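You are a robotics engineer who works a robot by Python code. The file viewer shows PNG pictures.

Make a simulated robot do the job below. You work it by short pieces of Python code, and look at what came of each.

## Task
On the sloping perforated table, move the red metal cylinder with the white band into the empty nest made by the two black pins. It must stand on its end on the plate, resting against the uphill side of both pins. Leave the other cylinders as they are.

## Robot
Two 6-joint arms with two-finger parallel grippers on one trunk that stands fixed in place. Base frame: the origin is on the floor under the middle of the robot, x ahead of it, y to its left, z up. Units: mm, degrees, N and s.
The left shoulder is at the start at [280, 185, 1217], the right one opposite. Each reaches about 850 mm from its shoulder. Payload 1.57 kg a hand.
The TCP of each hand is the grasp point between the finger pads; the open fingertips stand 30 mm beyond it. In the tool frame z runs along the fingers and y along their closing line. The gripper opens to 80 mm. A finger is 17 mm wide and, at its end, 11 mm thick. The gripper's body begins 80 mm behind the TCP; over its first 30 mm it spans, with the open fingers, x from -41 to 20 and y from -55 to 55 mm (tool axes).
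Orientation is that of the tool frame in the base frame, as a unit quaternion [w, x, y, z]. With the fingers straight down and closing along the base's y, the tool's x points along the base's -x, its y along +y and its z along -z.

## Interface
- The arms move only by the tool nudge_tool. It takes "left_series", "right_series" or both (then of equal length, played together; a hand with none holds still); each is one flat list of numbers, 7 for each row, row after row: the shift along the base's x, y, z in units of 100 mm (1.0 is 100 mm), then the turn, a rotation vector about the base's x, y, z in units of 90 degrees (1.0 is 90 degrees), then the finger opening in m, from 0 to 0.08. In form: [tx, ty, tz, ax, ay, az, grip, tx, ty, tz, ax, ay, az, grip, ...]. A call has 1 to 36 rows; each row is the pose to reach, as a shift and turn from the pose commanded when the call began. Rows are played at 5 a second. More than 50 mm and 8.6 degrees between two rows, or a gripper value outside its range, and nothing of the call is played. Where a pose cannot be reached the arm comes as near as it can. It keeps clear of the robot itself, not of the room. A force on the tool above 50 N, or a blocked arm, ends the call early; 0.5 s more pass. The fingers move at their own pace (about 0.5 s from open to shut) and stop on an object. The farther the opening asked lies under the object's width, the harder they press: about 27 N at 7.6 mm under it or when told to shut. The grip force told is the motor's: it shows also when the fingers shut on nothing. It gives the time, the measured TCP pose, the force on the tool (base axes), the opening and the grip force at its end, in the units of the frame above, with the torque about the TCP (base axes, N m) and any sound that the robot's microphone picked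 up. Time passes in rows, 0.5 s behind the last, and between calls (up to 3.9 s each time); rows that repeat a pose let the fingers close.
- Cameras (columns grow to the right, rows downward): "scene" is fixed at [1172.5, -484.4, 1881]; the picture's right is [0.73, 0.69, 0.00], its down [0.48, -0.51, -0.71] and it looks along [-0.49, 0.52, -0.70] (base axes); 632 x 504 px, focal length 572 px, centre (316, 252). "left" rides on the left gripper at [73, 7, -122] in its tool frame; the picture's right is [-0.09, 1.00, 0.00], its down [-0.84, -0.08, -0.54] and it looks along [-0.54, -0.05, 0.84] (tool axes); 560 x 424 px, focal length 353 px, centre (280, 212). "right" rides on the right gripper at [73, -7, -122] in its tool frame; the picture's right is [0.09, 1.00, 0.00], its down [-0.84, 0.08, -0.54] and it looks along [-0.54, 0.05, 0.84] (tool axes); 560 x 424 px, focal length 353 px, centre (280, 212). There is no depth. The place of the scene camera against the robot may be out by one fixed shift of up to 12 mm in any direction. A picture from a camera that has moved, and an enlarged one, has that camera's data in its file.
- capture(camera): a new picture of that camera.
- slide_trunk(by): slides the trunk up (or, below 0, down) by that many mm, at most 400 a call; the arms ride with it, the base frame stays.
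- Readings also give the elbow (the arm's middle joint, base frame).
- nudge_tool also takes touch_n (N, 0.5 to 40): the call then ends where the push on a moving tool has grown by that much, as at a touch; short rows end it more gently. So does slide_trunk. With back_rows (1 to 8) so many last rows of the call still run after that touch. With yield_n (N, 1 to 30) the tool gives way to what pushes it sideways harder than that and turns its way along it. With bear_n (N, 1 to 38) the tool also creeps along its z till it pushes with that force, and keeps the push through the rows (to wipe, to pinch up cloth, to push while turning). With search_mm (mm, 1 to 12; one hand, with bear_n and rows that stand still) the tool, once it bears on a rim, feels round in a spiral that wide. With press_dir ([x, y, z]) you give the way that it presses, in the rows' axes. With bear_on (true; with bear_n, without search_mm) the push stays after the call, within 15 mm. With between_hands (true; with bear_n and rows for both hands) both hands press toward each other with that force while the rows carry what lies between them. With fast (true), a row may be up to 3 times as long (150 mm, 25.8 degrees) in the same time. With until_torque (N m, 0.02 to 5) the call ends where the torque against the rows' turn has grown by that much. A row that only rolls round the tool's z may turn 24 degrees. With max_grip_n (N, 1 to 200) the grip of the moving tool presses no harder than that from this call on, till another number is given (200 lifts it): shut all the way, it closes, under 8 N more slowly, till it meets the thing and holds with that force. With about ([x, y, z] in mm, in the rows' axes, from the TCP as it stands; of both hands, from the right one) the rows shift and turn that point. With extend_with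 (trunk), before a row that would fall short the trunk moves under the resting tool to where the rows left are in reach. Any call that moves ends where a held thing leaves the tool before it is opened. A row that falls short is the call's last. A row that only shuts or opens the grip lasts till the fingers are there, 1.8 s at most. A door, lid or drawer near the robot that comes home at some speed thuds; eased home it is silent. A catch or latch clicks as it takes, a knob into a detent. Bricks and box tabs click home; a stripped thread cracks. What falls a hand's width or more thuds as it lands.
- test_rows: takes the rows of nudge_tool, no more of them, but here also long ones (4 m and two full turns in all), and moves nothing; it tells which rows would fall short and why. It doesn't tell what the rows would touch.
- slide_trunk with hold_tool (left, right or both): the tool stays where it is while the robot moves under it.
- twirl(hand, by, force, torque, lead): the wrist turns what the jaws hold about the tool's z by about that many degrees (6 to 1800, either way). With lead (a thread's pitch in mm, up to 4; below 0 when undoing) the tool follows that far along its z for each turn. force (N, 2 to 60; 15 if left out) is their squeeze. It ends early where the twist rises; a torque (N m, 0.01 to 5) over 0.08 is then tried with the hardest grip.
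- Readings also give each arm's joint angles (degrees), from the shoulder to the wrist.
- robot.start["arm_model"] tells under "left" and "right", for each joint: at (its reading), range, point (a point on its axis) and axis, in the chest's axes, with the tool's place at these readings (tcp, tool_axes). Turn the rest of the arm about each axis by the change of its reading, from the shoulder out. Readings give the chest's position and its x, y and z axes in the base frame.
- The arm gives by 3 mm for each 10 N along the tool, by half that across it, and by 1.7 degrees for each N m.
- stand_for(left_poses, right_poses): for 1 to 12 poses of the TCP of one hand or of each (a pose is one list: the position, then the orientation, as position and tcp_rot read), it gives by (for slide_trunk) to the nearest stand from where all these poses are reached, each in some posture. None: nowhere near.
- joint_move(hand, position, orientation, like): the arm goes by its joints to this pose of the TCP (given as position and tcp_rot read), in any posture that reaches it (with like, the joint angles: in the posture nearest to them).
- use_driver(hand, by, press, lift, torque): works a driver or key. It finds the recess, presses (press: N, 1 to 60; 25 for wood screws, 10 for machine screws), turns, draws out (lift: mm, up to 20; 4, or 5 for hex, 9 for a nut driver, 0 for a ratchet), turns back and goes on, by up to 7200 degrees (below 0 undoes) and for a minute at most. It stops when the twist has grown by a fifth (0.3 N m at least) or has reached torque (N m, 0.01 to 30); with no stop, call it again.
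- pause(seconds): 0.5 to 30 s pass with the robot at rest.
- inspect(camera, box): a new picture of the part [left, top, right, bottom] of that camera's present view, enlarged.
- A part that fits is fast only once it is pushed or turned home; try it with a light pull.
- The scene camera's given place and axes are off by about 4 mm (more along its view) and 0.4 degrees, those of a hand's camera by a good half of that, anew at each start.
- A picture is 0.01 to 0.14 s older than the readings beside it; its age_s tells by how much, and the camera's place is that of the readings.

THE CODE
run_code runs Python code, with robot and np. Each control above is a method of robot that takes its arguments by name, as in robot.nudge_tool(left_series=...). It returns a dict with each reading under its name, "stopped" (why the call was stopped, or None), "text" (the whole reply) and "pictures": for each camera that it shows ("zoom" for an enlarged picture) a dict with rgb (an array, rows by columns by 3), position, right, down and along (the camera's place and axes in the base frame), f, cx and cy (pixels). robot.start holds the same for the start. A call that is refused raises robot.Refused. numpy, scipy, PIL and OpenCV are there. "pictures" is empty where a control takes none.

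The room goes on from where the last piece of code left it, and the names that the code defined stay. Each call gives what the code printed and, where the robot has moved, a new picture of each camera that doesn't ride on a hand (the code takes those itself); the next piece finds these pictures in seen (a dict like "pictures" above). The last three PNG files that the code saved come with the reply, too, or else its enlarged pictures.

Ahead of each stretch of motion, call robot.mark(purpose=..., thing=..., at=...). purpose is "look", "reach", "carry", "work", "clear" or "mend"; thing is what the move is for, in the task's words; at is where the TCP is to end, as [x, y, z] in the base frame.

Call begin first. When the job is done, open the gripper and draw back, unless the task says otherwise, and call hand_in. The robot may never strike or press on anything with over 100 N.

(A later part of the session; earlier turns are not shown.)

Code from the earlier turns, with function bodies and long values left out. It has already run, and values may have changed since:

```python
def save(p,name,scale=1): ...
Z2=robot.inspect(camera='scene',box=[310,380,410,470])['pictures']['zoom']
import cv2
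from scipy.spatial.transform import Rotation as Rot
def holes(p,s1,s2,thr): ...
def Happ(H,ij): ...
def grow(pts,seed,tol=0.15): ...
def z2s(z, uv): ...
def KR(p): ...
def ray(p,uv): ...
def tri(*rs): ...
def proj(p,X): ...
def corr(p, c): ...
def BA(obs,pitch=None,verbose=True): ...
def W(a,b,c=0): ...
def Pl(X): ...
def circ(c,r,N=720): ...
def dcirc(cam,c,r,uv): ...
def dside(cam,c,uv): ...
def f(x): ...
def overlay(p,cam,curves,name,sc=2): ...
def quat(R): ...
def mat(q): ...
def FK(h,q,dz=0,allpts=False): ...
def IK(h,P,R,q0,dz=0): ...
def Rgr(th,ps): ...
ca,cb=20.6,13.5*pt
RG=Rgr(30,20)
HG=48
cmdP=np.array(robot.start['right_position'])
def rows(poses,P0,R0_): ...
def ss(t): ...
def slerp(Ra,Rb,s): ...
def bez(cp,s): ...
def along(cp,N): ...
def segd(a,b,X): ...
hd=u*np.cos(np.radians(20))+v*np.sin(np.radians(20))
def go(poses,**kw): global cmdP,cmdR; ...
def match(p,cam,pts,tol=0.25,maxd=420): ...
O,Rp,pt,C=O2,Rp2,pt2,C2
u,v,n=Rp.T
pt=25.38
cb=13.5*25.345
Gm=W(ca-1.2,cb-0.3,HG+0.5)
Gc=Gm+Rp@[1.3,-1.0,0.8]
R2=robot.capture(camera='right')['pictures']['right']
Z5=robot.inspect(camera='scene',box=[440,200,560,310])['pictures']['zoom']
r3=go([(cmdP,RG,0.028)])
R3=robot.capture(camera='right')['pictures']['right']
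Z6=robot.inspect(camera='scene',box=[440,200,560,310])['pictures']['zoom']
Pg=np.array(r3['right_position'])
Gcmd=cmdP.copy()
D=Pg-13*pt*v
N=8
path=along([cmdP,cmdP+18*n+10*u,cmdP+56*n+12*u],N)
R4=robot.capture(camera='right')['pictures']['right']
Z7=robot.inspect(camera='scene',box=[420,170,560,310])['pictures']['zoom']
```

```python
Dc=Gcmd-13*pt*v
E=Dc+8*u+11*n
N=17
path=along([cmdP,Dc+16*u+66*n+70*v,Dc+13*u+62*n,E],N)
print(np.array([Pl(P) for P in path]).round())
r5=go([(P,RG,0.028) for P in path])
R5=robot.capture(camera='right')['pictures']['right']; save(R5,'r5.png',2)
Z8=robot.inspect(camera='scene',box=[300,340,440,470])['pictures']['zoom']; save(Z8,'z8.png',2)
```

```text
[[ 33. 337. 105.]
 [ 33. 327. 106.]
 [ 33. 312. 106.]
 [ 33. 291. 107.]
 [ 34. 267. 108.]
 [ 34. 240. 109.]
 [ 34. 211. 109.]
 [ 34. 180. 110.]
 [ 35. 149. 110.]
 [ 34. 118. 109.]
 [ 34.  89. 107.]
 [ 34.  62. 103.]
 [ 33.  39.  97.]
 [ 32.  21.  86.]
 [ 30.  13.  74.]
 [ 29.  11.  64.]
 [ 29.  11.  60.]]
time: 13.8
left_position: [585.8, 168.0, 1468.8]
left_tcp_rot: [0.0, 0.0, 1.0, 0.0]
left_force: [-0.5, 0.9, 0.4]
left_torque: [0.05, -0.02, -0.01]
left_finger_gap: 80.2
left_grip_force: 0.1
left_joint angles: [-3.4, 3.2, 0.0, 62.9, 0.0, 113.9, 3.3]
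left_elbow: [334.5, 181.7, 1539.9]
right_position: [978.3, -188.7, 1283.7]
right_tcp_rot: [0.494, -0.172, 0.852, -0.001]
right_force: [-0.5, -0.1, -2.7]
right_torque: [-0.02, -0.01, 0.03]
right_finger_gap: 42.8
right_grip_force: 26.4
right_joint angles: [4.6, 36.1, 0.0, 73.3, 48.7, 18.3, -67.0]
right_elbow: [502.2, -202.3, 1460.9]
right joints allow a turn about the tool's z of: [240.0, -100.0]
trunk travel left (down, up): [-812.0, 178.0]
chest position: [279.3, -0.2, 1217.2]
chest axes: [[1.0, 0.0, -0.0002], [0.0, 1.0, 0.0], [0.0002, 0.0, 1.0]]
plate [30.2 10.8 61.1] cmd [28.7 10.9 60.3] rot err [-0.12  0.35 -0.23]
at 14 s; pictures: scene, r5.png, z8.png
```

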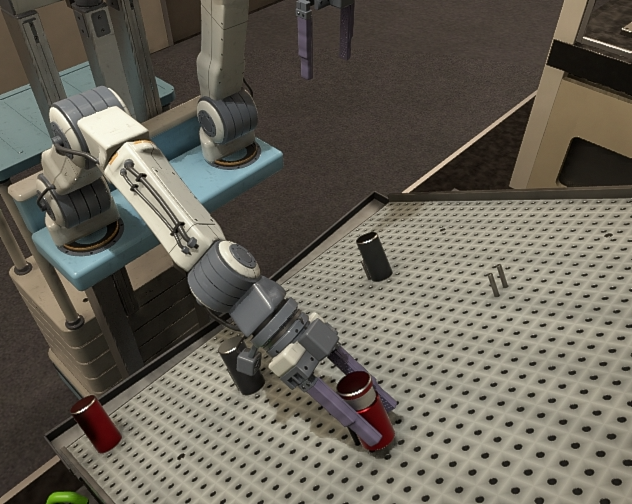

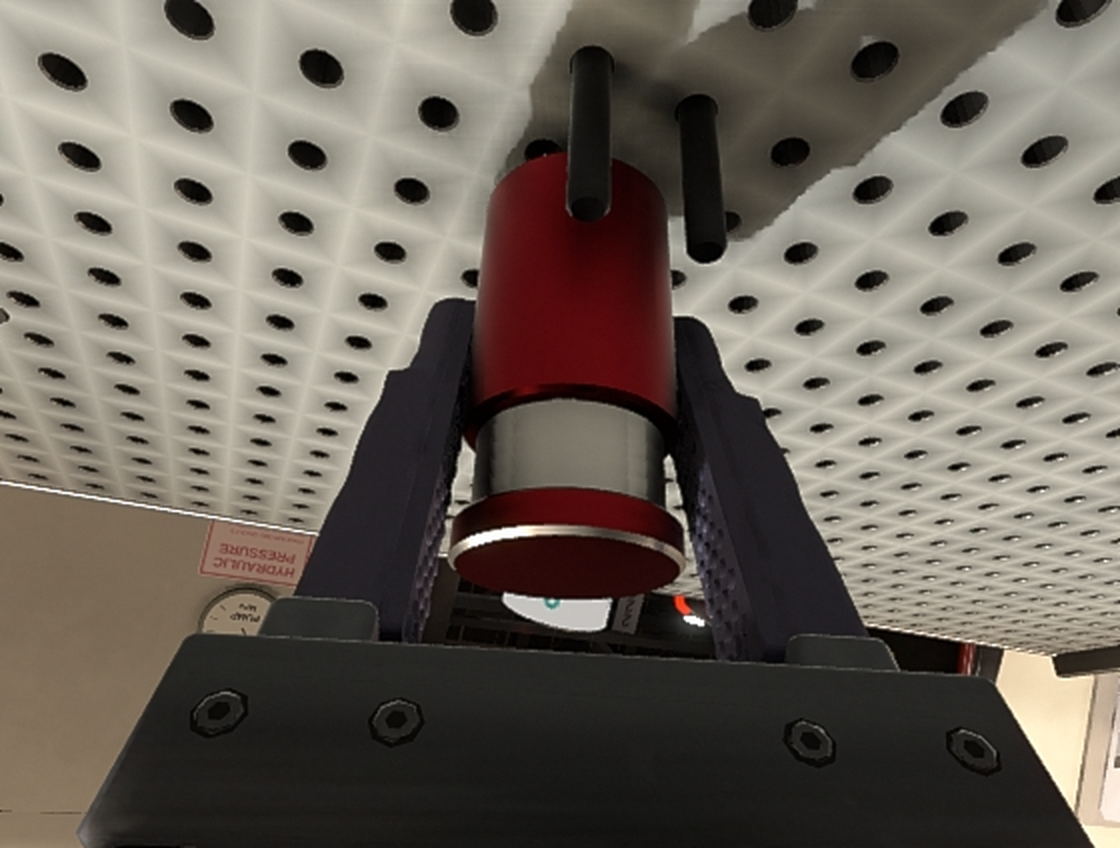

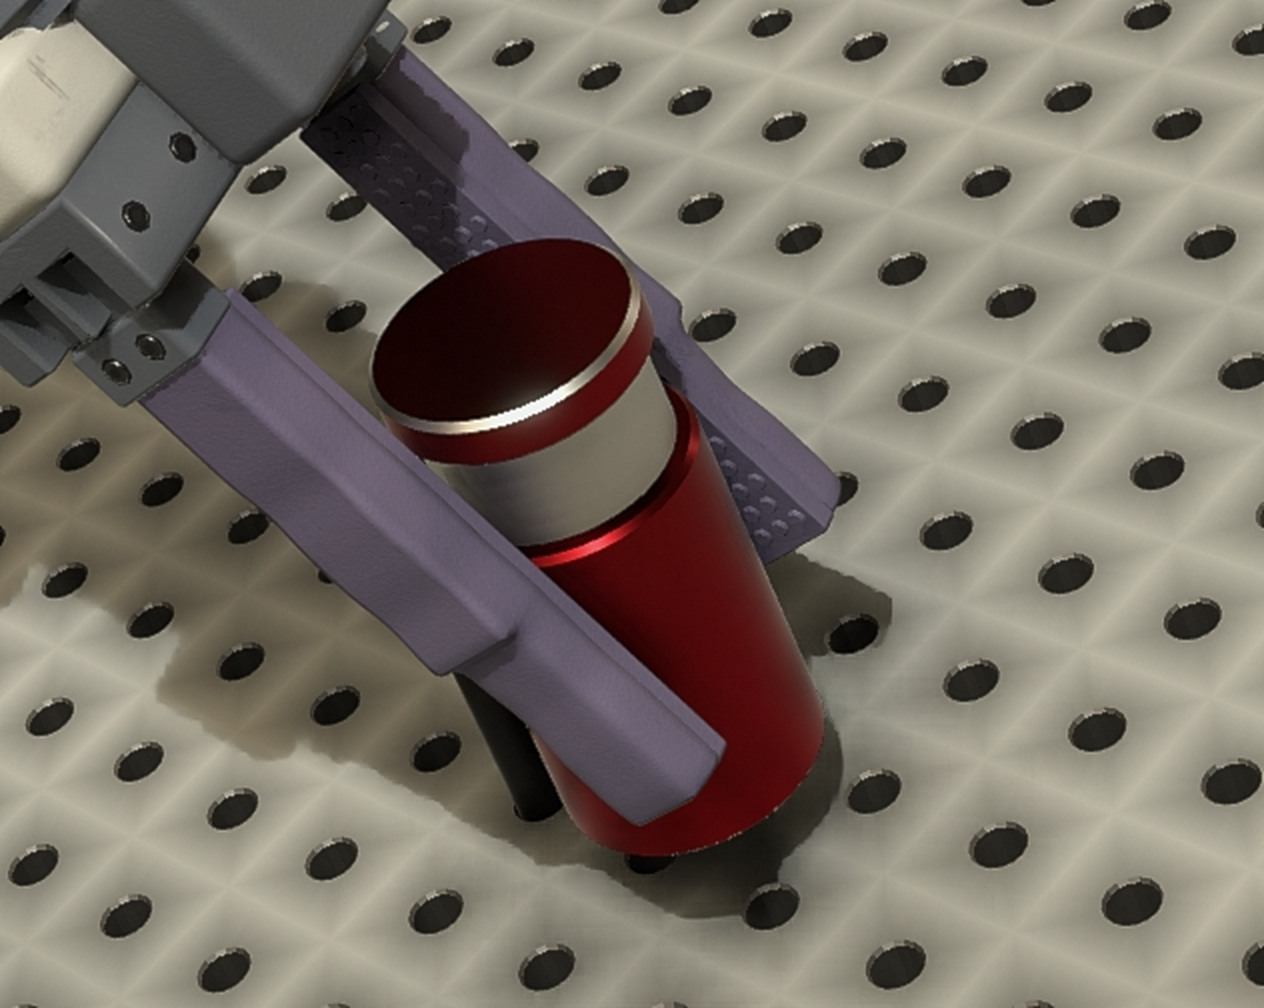

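```python
def relpose(p,r,j0):
    cam=corr(p,C['R'])
    ij,px=match(p,cam,holes(p,0.7,45,0.4),0.35,380)
    X=np.c_[(ij-[0,j0])*pt,np.zeros(len(ij))]
    K,Rc=KR(cam)
    ok,rv,tv=cv2.solvePnP(X,px,K,None,flags=cv2.SOLVEPNP_ITERATIVE)
    e=np.linalg.norm(cv2.projectPoints(X,rv,tv,K,None)[0][:,0]-px,axis=1)
    Rm=cv2.Rodrigues(rv)[0]
    tc=Rc@(np.array(r['right_position'])-cam['position']); Rtc=Rc@mat(r['right_tcp_rot'])
    P=Rm.T@(tc-tv.ravel()); R=Rm.T@Rtc
    print('tcp in nest frame',P.round(2),'err',np.median(e).round(2))
    return P,R
Pa,Ra=relpose(R3,r3,13); Pb,Rb=relpose(R5,r5,0)
print('shift',(Pa-Pb).round(2),'turn',np.degrees(Rot.from_matrix(Ra@Rb.T).as_rotvec()).round(2))
print('by readings',(Pl(D)-Pl(r5['right_position'])).round(2))
Z7c=corr(Z7,C['S']);Z2c=corr(Z2,C['S'])
print('grey',[dside(Z7c,(0,13*25.345),q).round(2) for q in [(615,762),(663,908),(651,752),(701,898)]])
print('black',[dside(Z2c,(0,0),q).round(2) for q in [(455,465),(577,722),(524,435),(646,700)]])
```

```text
offset mm [-1.95830609  1.6318789 ] 91
80
tcp in nest frame [21.09 11.25 50.27] err 0.17
offset mm [1.11981863 0.09945926] 84
77
tcp in nest frame [29.11 10.73 61.16] err 0.12
shift [ -8.02   0.52 -10.89] turn [ 0.35 -0.51  0.16]
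by readings [-10.15   1.95 -11.46]
grey [np.float64(4.67), np.float64(4.25), np.float64(-2.88), np.float64(-3.81)]
black [np.float64(4.14), np.float64(4.11), np.float64(-3.99), np.float64(-3.81)]
at 14 s; pictures: none, as the robot has not moved
```

```python
T=cmdP+Rp@[-8.8,0.7,-11.6]
RT=Rot.from_rotvec(np.radians(Rp@[0.25,-0.25,0])).as_matrix()@RG
N=8
P0=cmdP.copy()
r6=go([(P0+(T-P0)*ss(k/N),slerp(RG,RT,ss(k/N)),0.028) for k in range(1,N+1)],touch_n=5)
print('force plate',(np.array(r6['right_force'])@Rp).round(1))
R6=robot.capture(camera='right')['pictures']['right']; save(R6,'r6.png',2)
Z9=robot.inspect(camera='scene',box=[300,340,440,470])['pictures']['zoom']; save(Z9,'z9.png',2)
Pb,Rb=relpose(R6,r6,0); print('shift',(Pa-Pb).round(2),'turn',np.degrees(Rot.from_matrix(Ra@Rb.T).as_rotvec()).round(2))
```

```text
time: 15.8
left_position: [585.8, 168.0, 1468.8]
left_tcp_rot: [0.0, 0.0, 1.0, 0.0]
left_force: [-0.6, -0.7, 0.1]
left_torque: [0.03, 0.0, 0.02]
left_finger_gap: 80.2
left_grip_force: 0.0
left_joint angles: [-3.4, 3.2, 0.0, 62.9, 0.0, 113.9, 3.3]
left_elbow: [334.5, 181.7, 1539.9]
right_position: [975.0, -186.5, 1269.2]
right_tcp_rot: [0.498, -0.173, 0.85, 0.003]
right_force: [-0.5, 0.3, -0.4]
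right_torque: [0.02, -0.04, 0.0]
right_finger_gap: 42.8
right_grip_force: 27.0
right_joint angles: [4.8, 36.5, 0.0, 76.0, 59.3, 16.8, -77.9]
right_elbow: [503.0, -202.6, 1460.5]
right joints allow a turn about the tool's z of: [250.0, -90.0]
trunk travel left (down, up): [-812.0, 178.0]
chest position: [279.3, -0.2, 1217.3]
chest axes: [[1.0, 0.0, -0.0002], [0.0, 1.0, 0.0], [0.0002, 0.0, 1.0]]
plate [19.9 13.  50.3] cmd [19.9 11.6 48.7] rot err [ 0.42 -0.07 -0.12]
force plate [-0.6  0.3 -0.1]
offset mm [ 1.51204232 -0.66301517] 85
79
tcp in nest frame [19.26 14.02 50.01] err 0.16
shift [ 1.83 -2.77  0.26] turn [-0.12 -0.14  0.06]
at 16 s; pictures: scene, r6.png, z9.png
```

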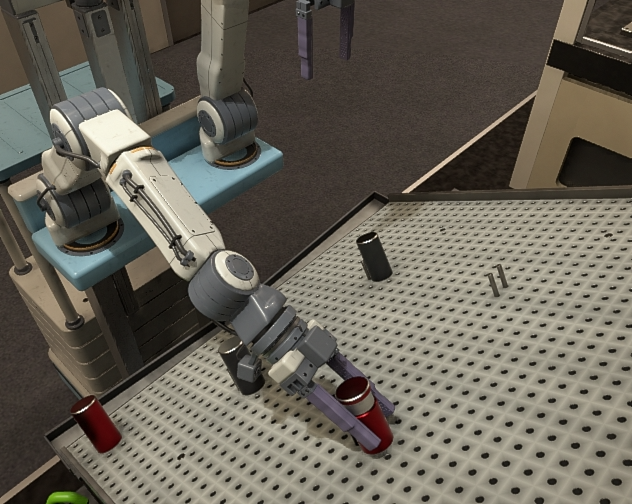

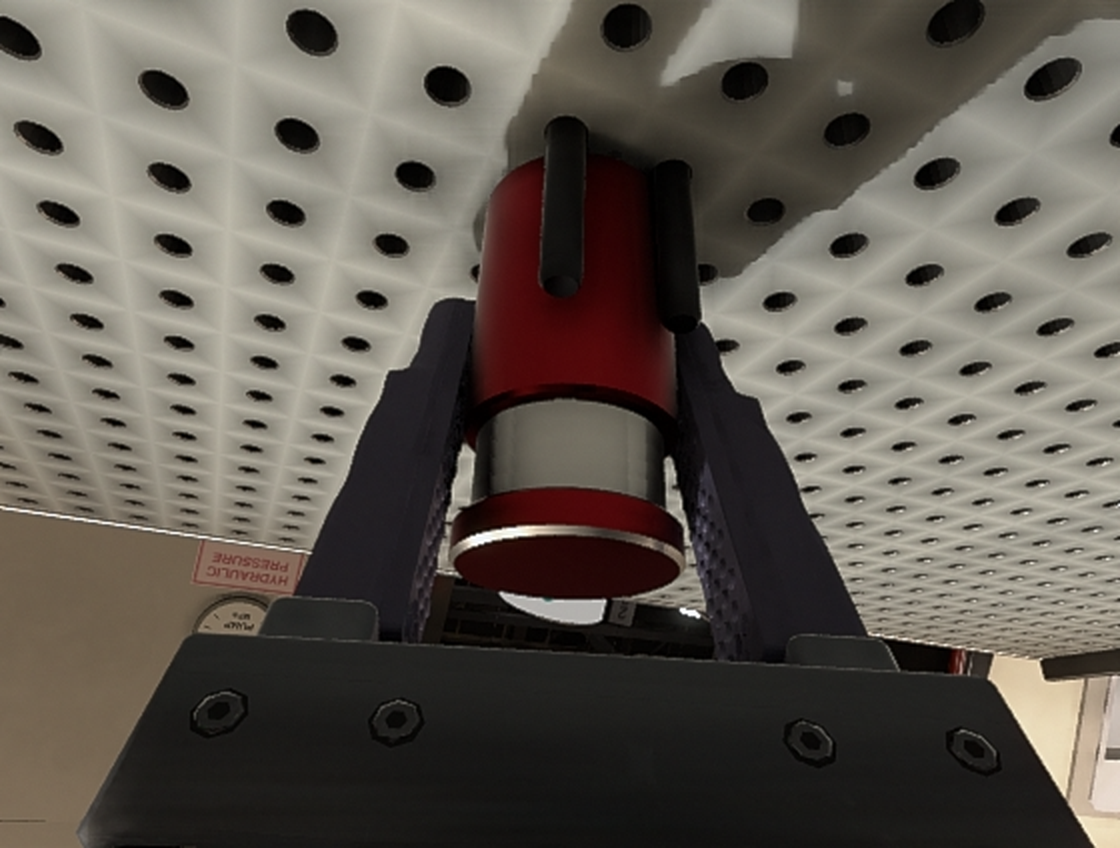

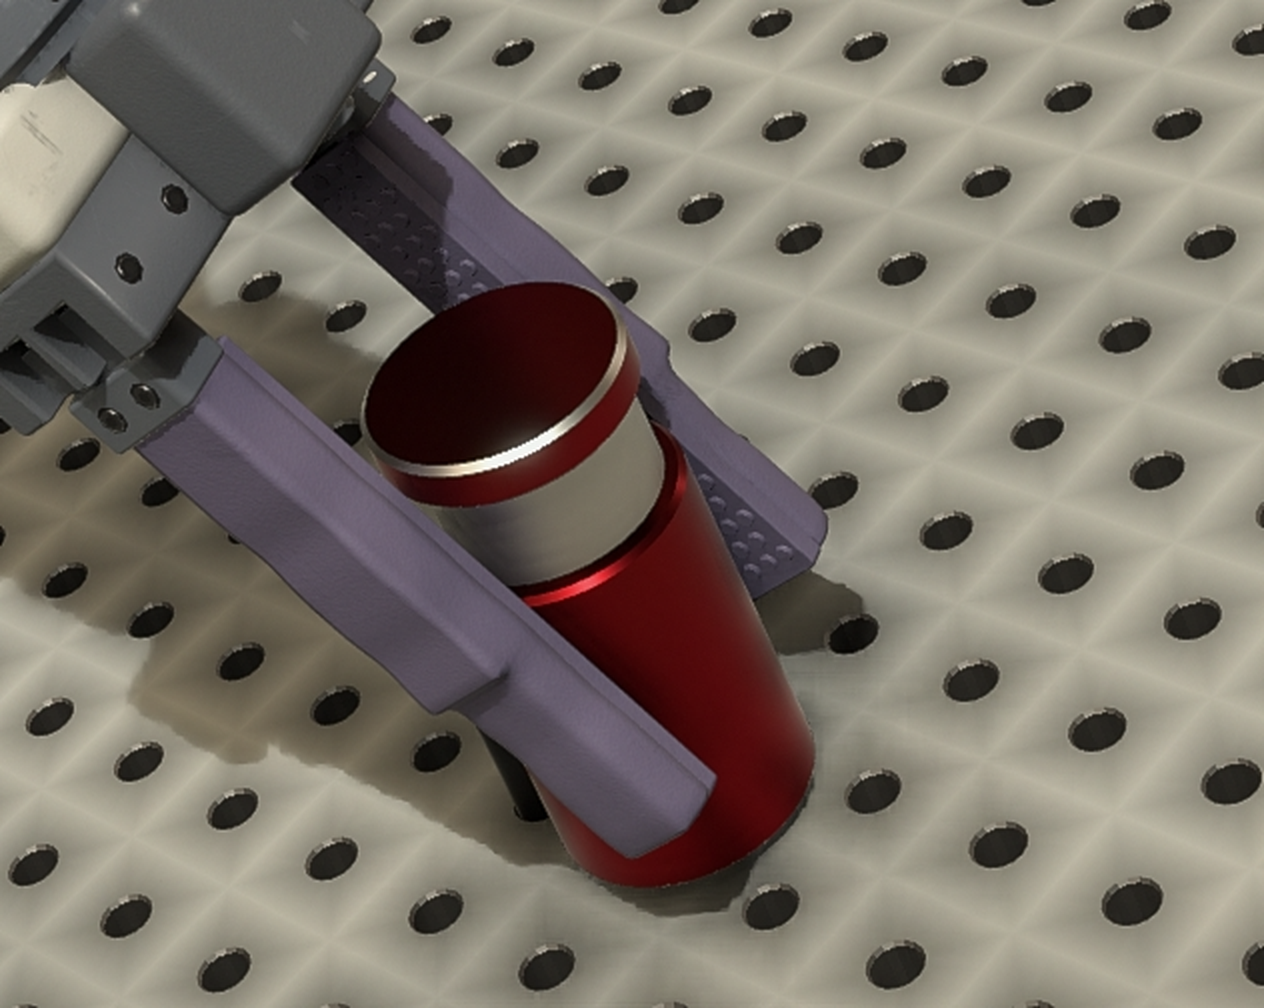

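```python
B=cmdP+125*n-60*hd
robot.mark(purpose='clear',thing='red metal cylinder with the white band',at=[float(x) for x in B])
P0=cmdP.copy()
N=9
path=along([P0,P0+50*n-15*hd,B],N)
r7=go([(P0,RT,0.048),(P0,RT,0.064)]+[(P,RT,0.08) for P in path])
R7=robot.capture(camera='right')['pictures']['right']; save(R7,'r7.png',2)
Z10=robot.inspect(camera='scene',box=[310,370,410,465])['pictures']['zoom']
cur=[circ((ca,.5*25.345,h),rr,60) for h,rr in ((0,21.3),(85.3,20.1))]+[circ((0,j*25.345,h),4,12) for j in (0,1) for h in (0,40)]
overlay(Z10,corr(Z10,C['S']),cur,'o10.png')
S1=robot.capture(camera='scene')['pictures']['scene']; save(S1,'s1.png',2)
```

```text
time: 19.1
left_position: [585.6, 168.0, 1468.9]
left_tcp_rot: [0.0, 0.0, 1.0, 0.0]
left_force: [0.3, 0.1, -0.5]
left_torque: [-0.03, -0.02, 0.01]
left_finger_gap: 80.2
left_grip_force: 0.0
left_joint angles: [-3.4, 3.2, 0.0, 62.9, 0.0, 113.9, 3.3]
left_elbow: [334.5, 181.7, 1539.9]
right_position: [863.6, -208.1, 1345.3]
right_tcp_rot: [0.5, -0.173, 0.849, 0.004]
right_force: [-0.5, -0.2, -0.7]
right_torque: [0.0, 0.01, -0.01]
right_finger_gap: 79.5
right_grip_force: 0.1
right_joint angles: [9.1, 13.7, 0.0, 97.0, 59.4, 21.0, -79.7]
right_elbow: [390.0, -198.6, 1526.1]
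right joints allow a turn about the tool's z of: [250.0, -90.0]
trunk travel left (down, up): [-812.0, 178.0]
chest position: [279.1, -0.2, 1217.3]
chest axes: [[1.0, 0.0, 0.0], [0.0, 1.0, 0.0], [0.0, 0.0, 1.0]]
plate [-37.1  -8.6 172.5] cmd [-36.5  -9.  173.8] rot err [ 0.58 -0.3  -0.13]
at 19 s; pictures: scene, r7.png, o10.png, s1.png
```

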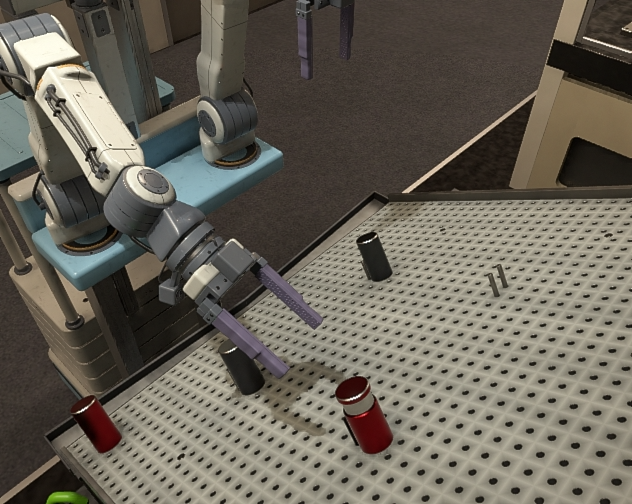

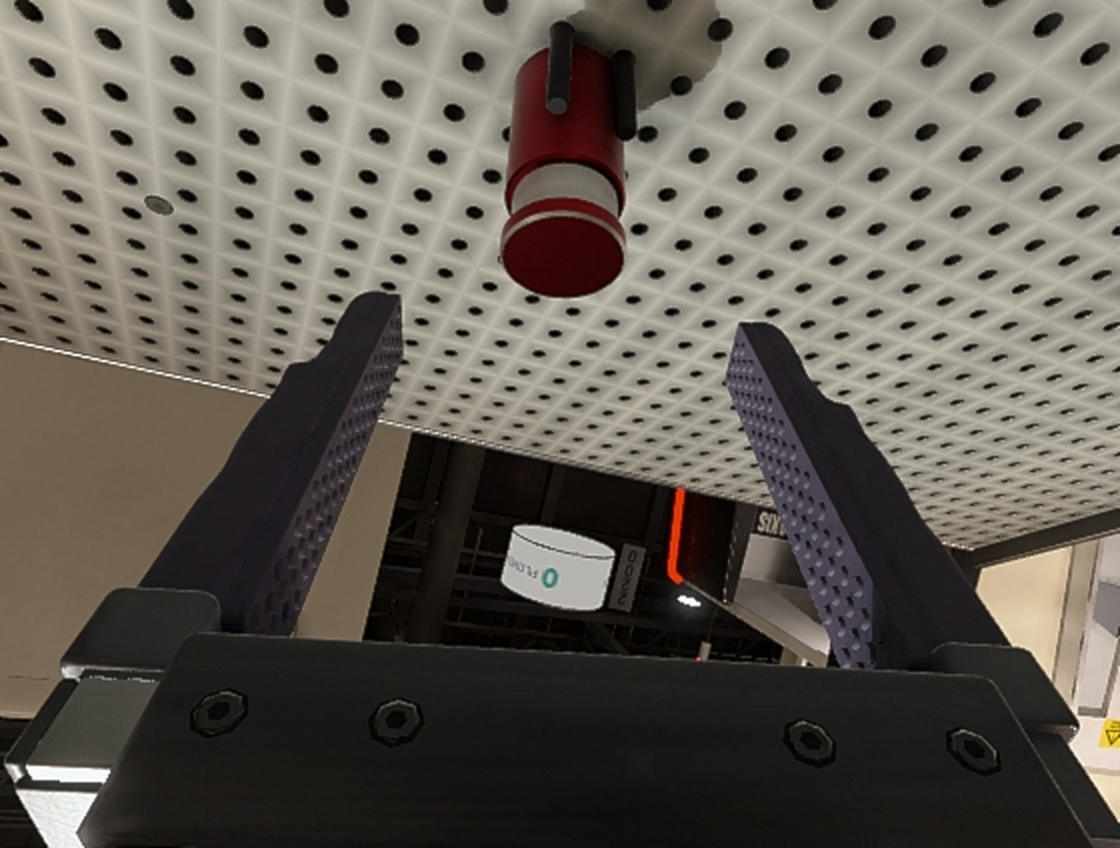

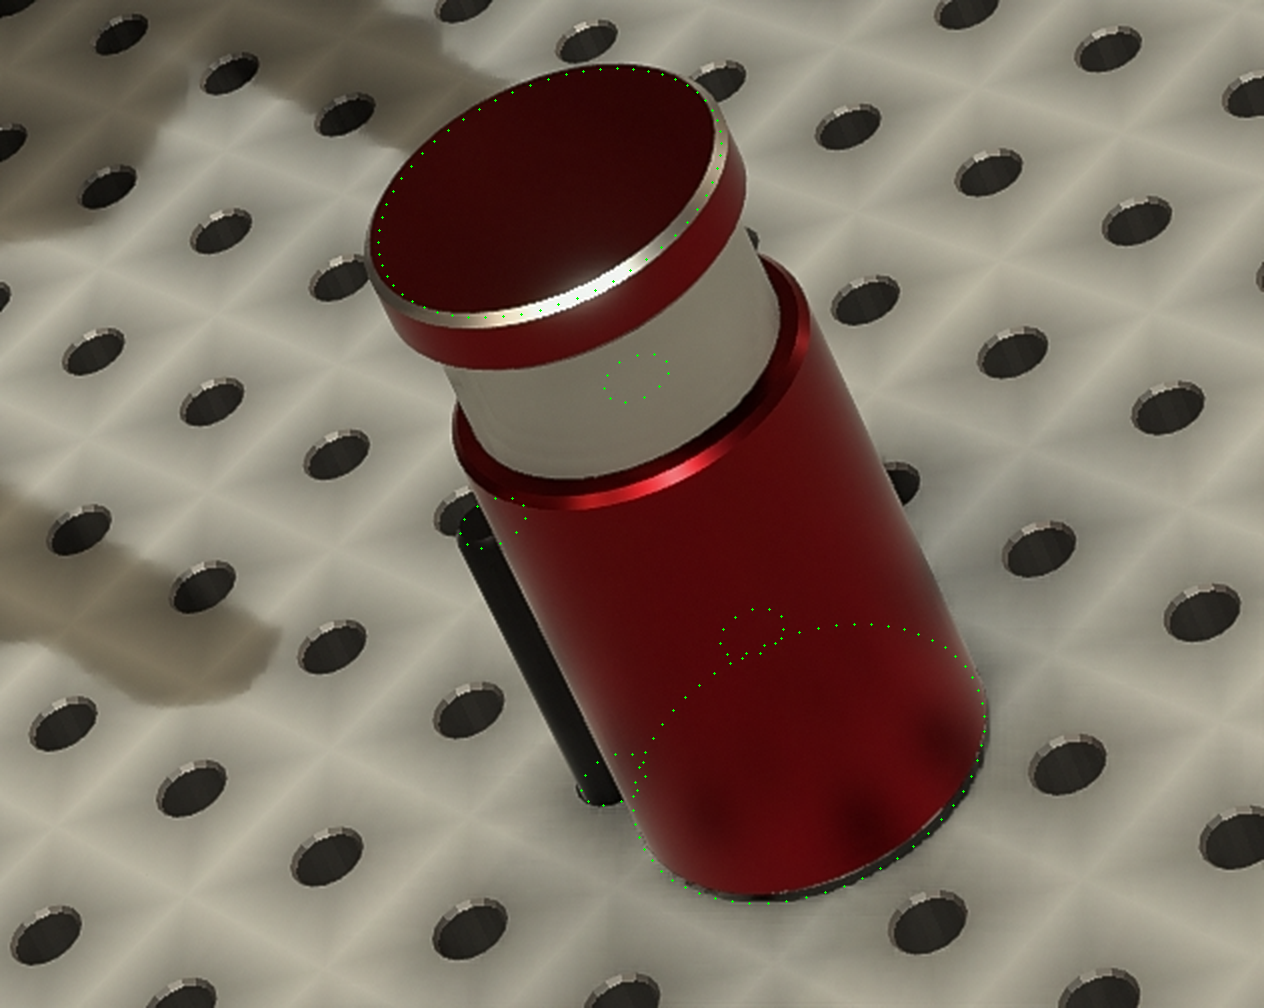

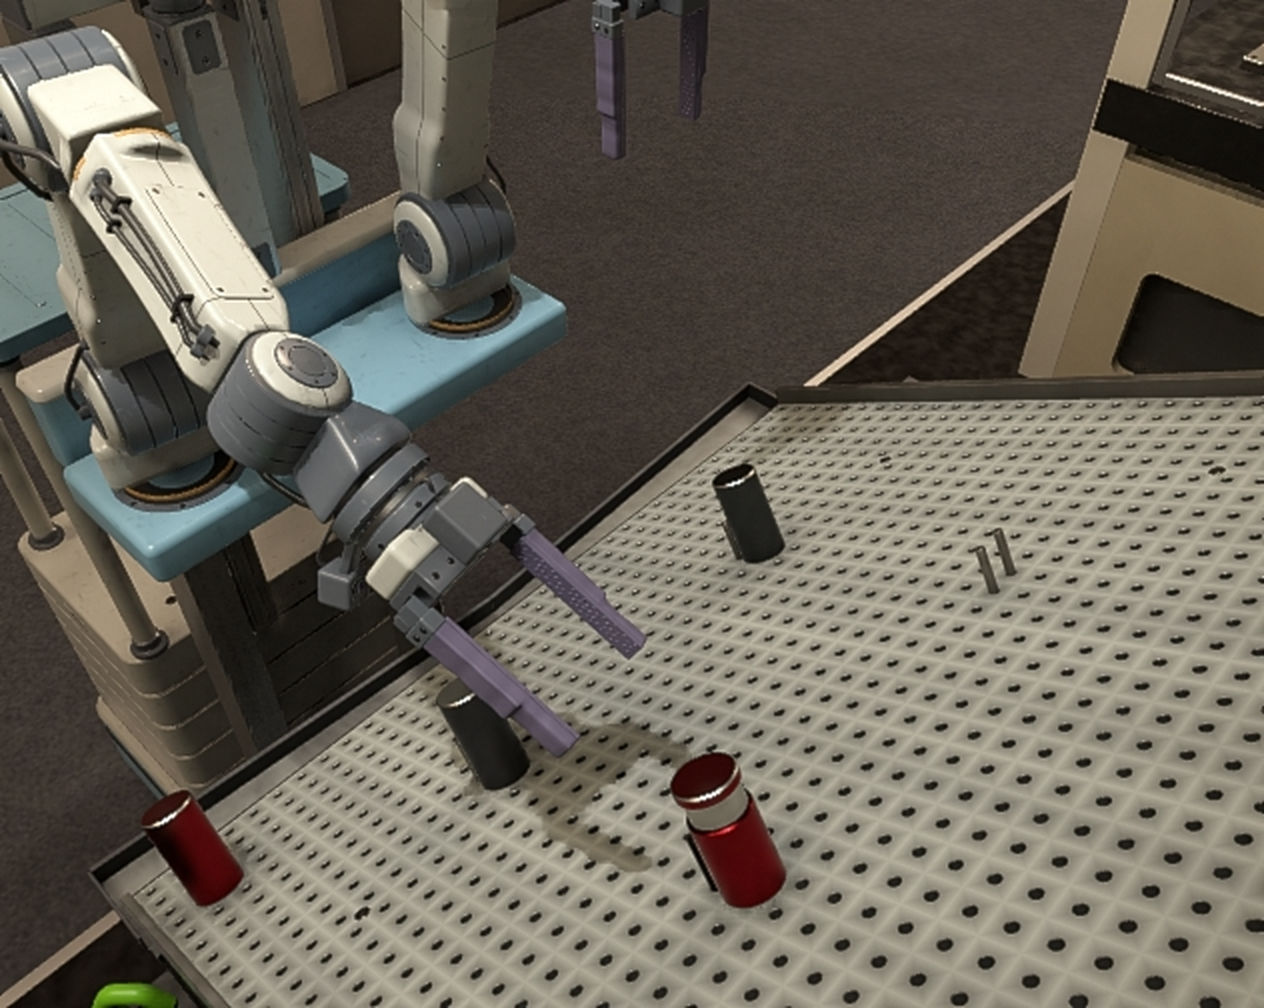

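Request:
hand_in()

```text
Handed in.
```

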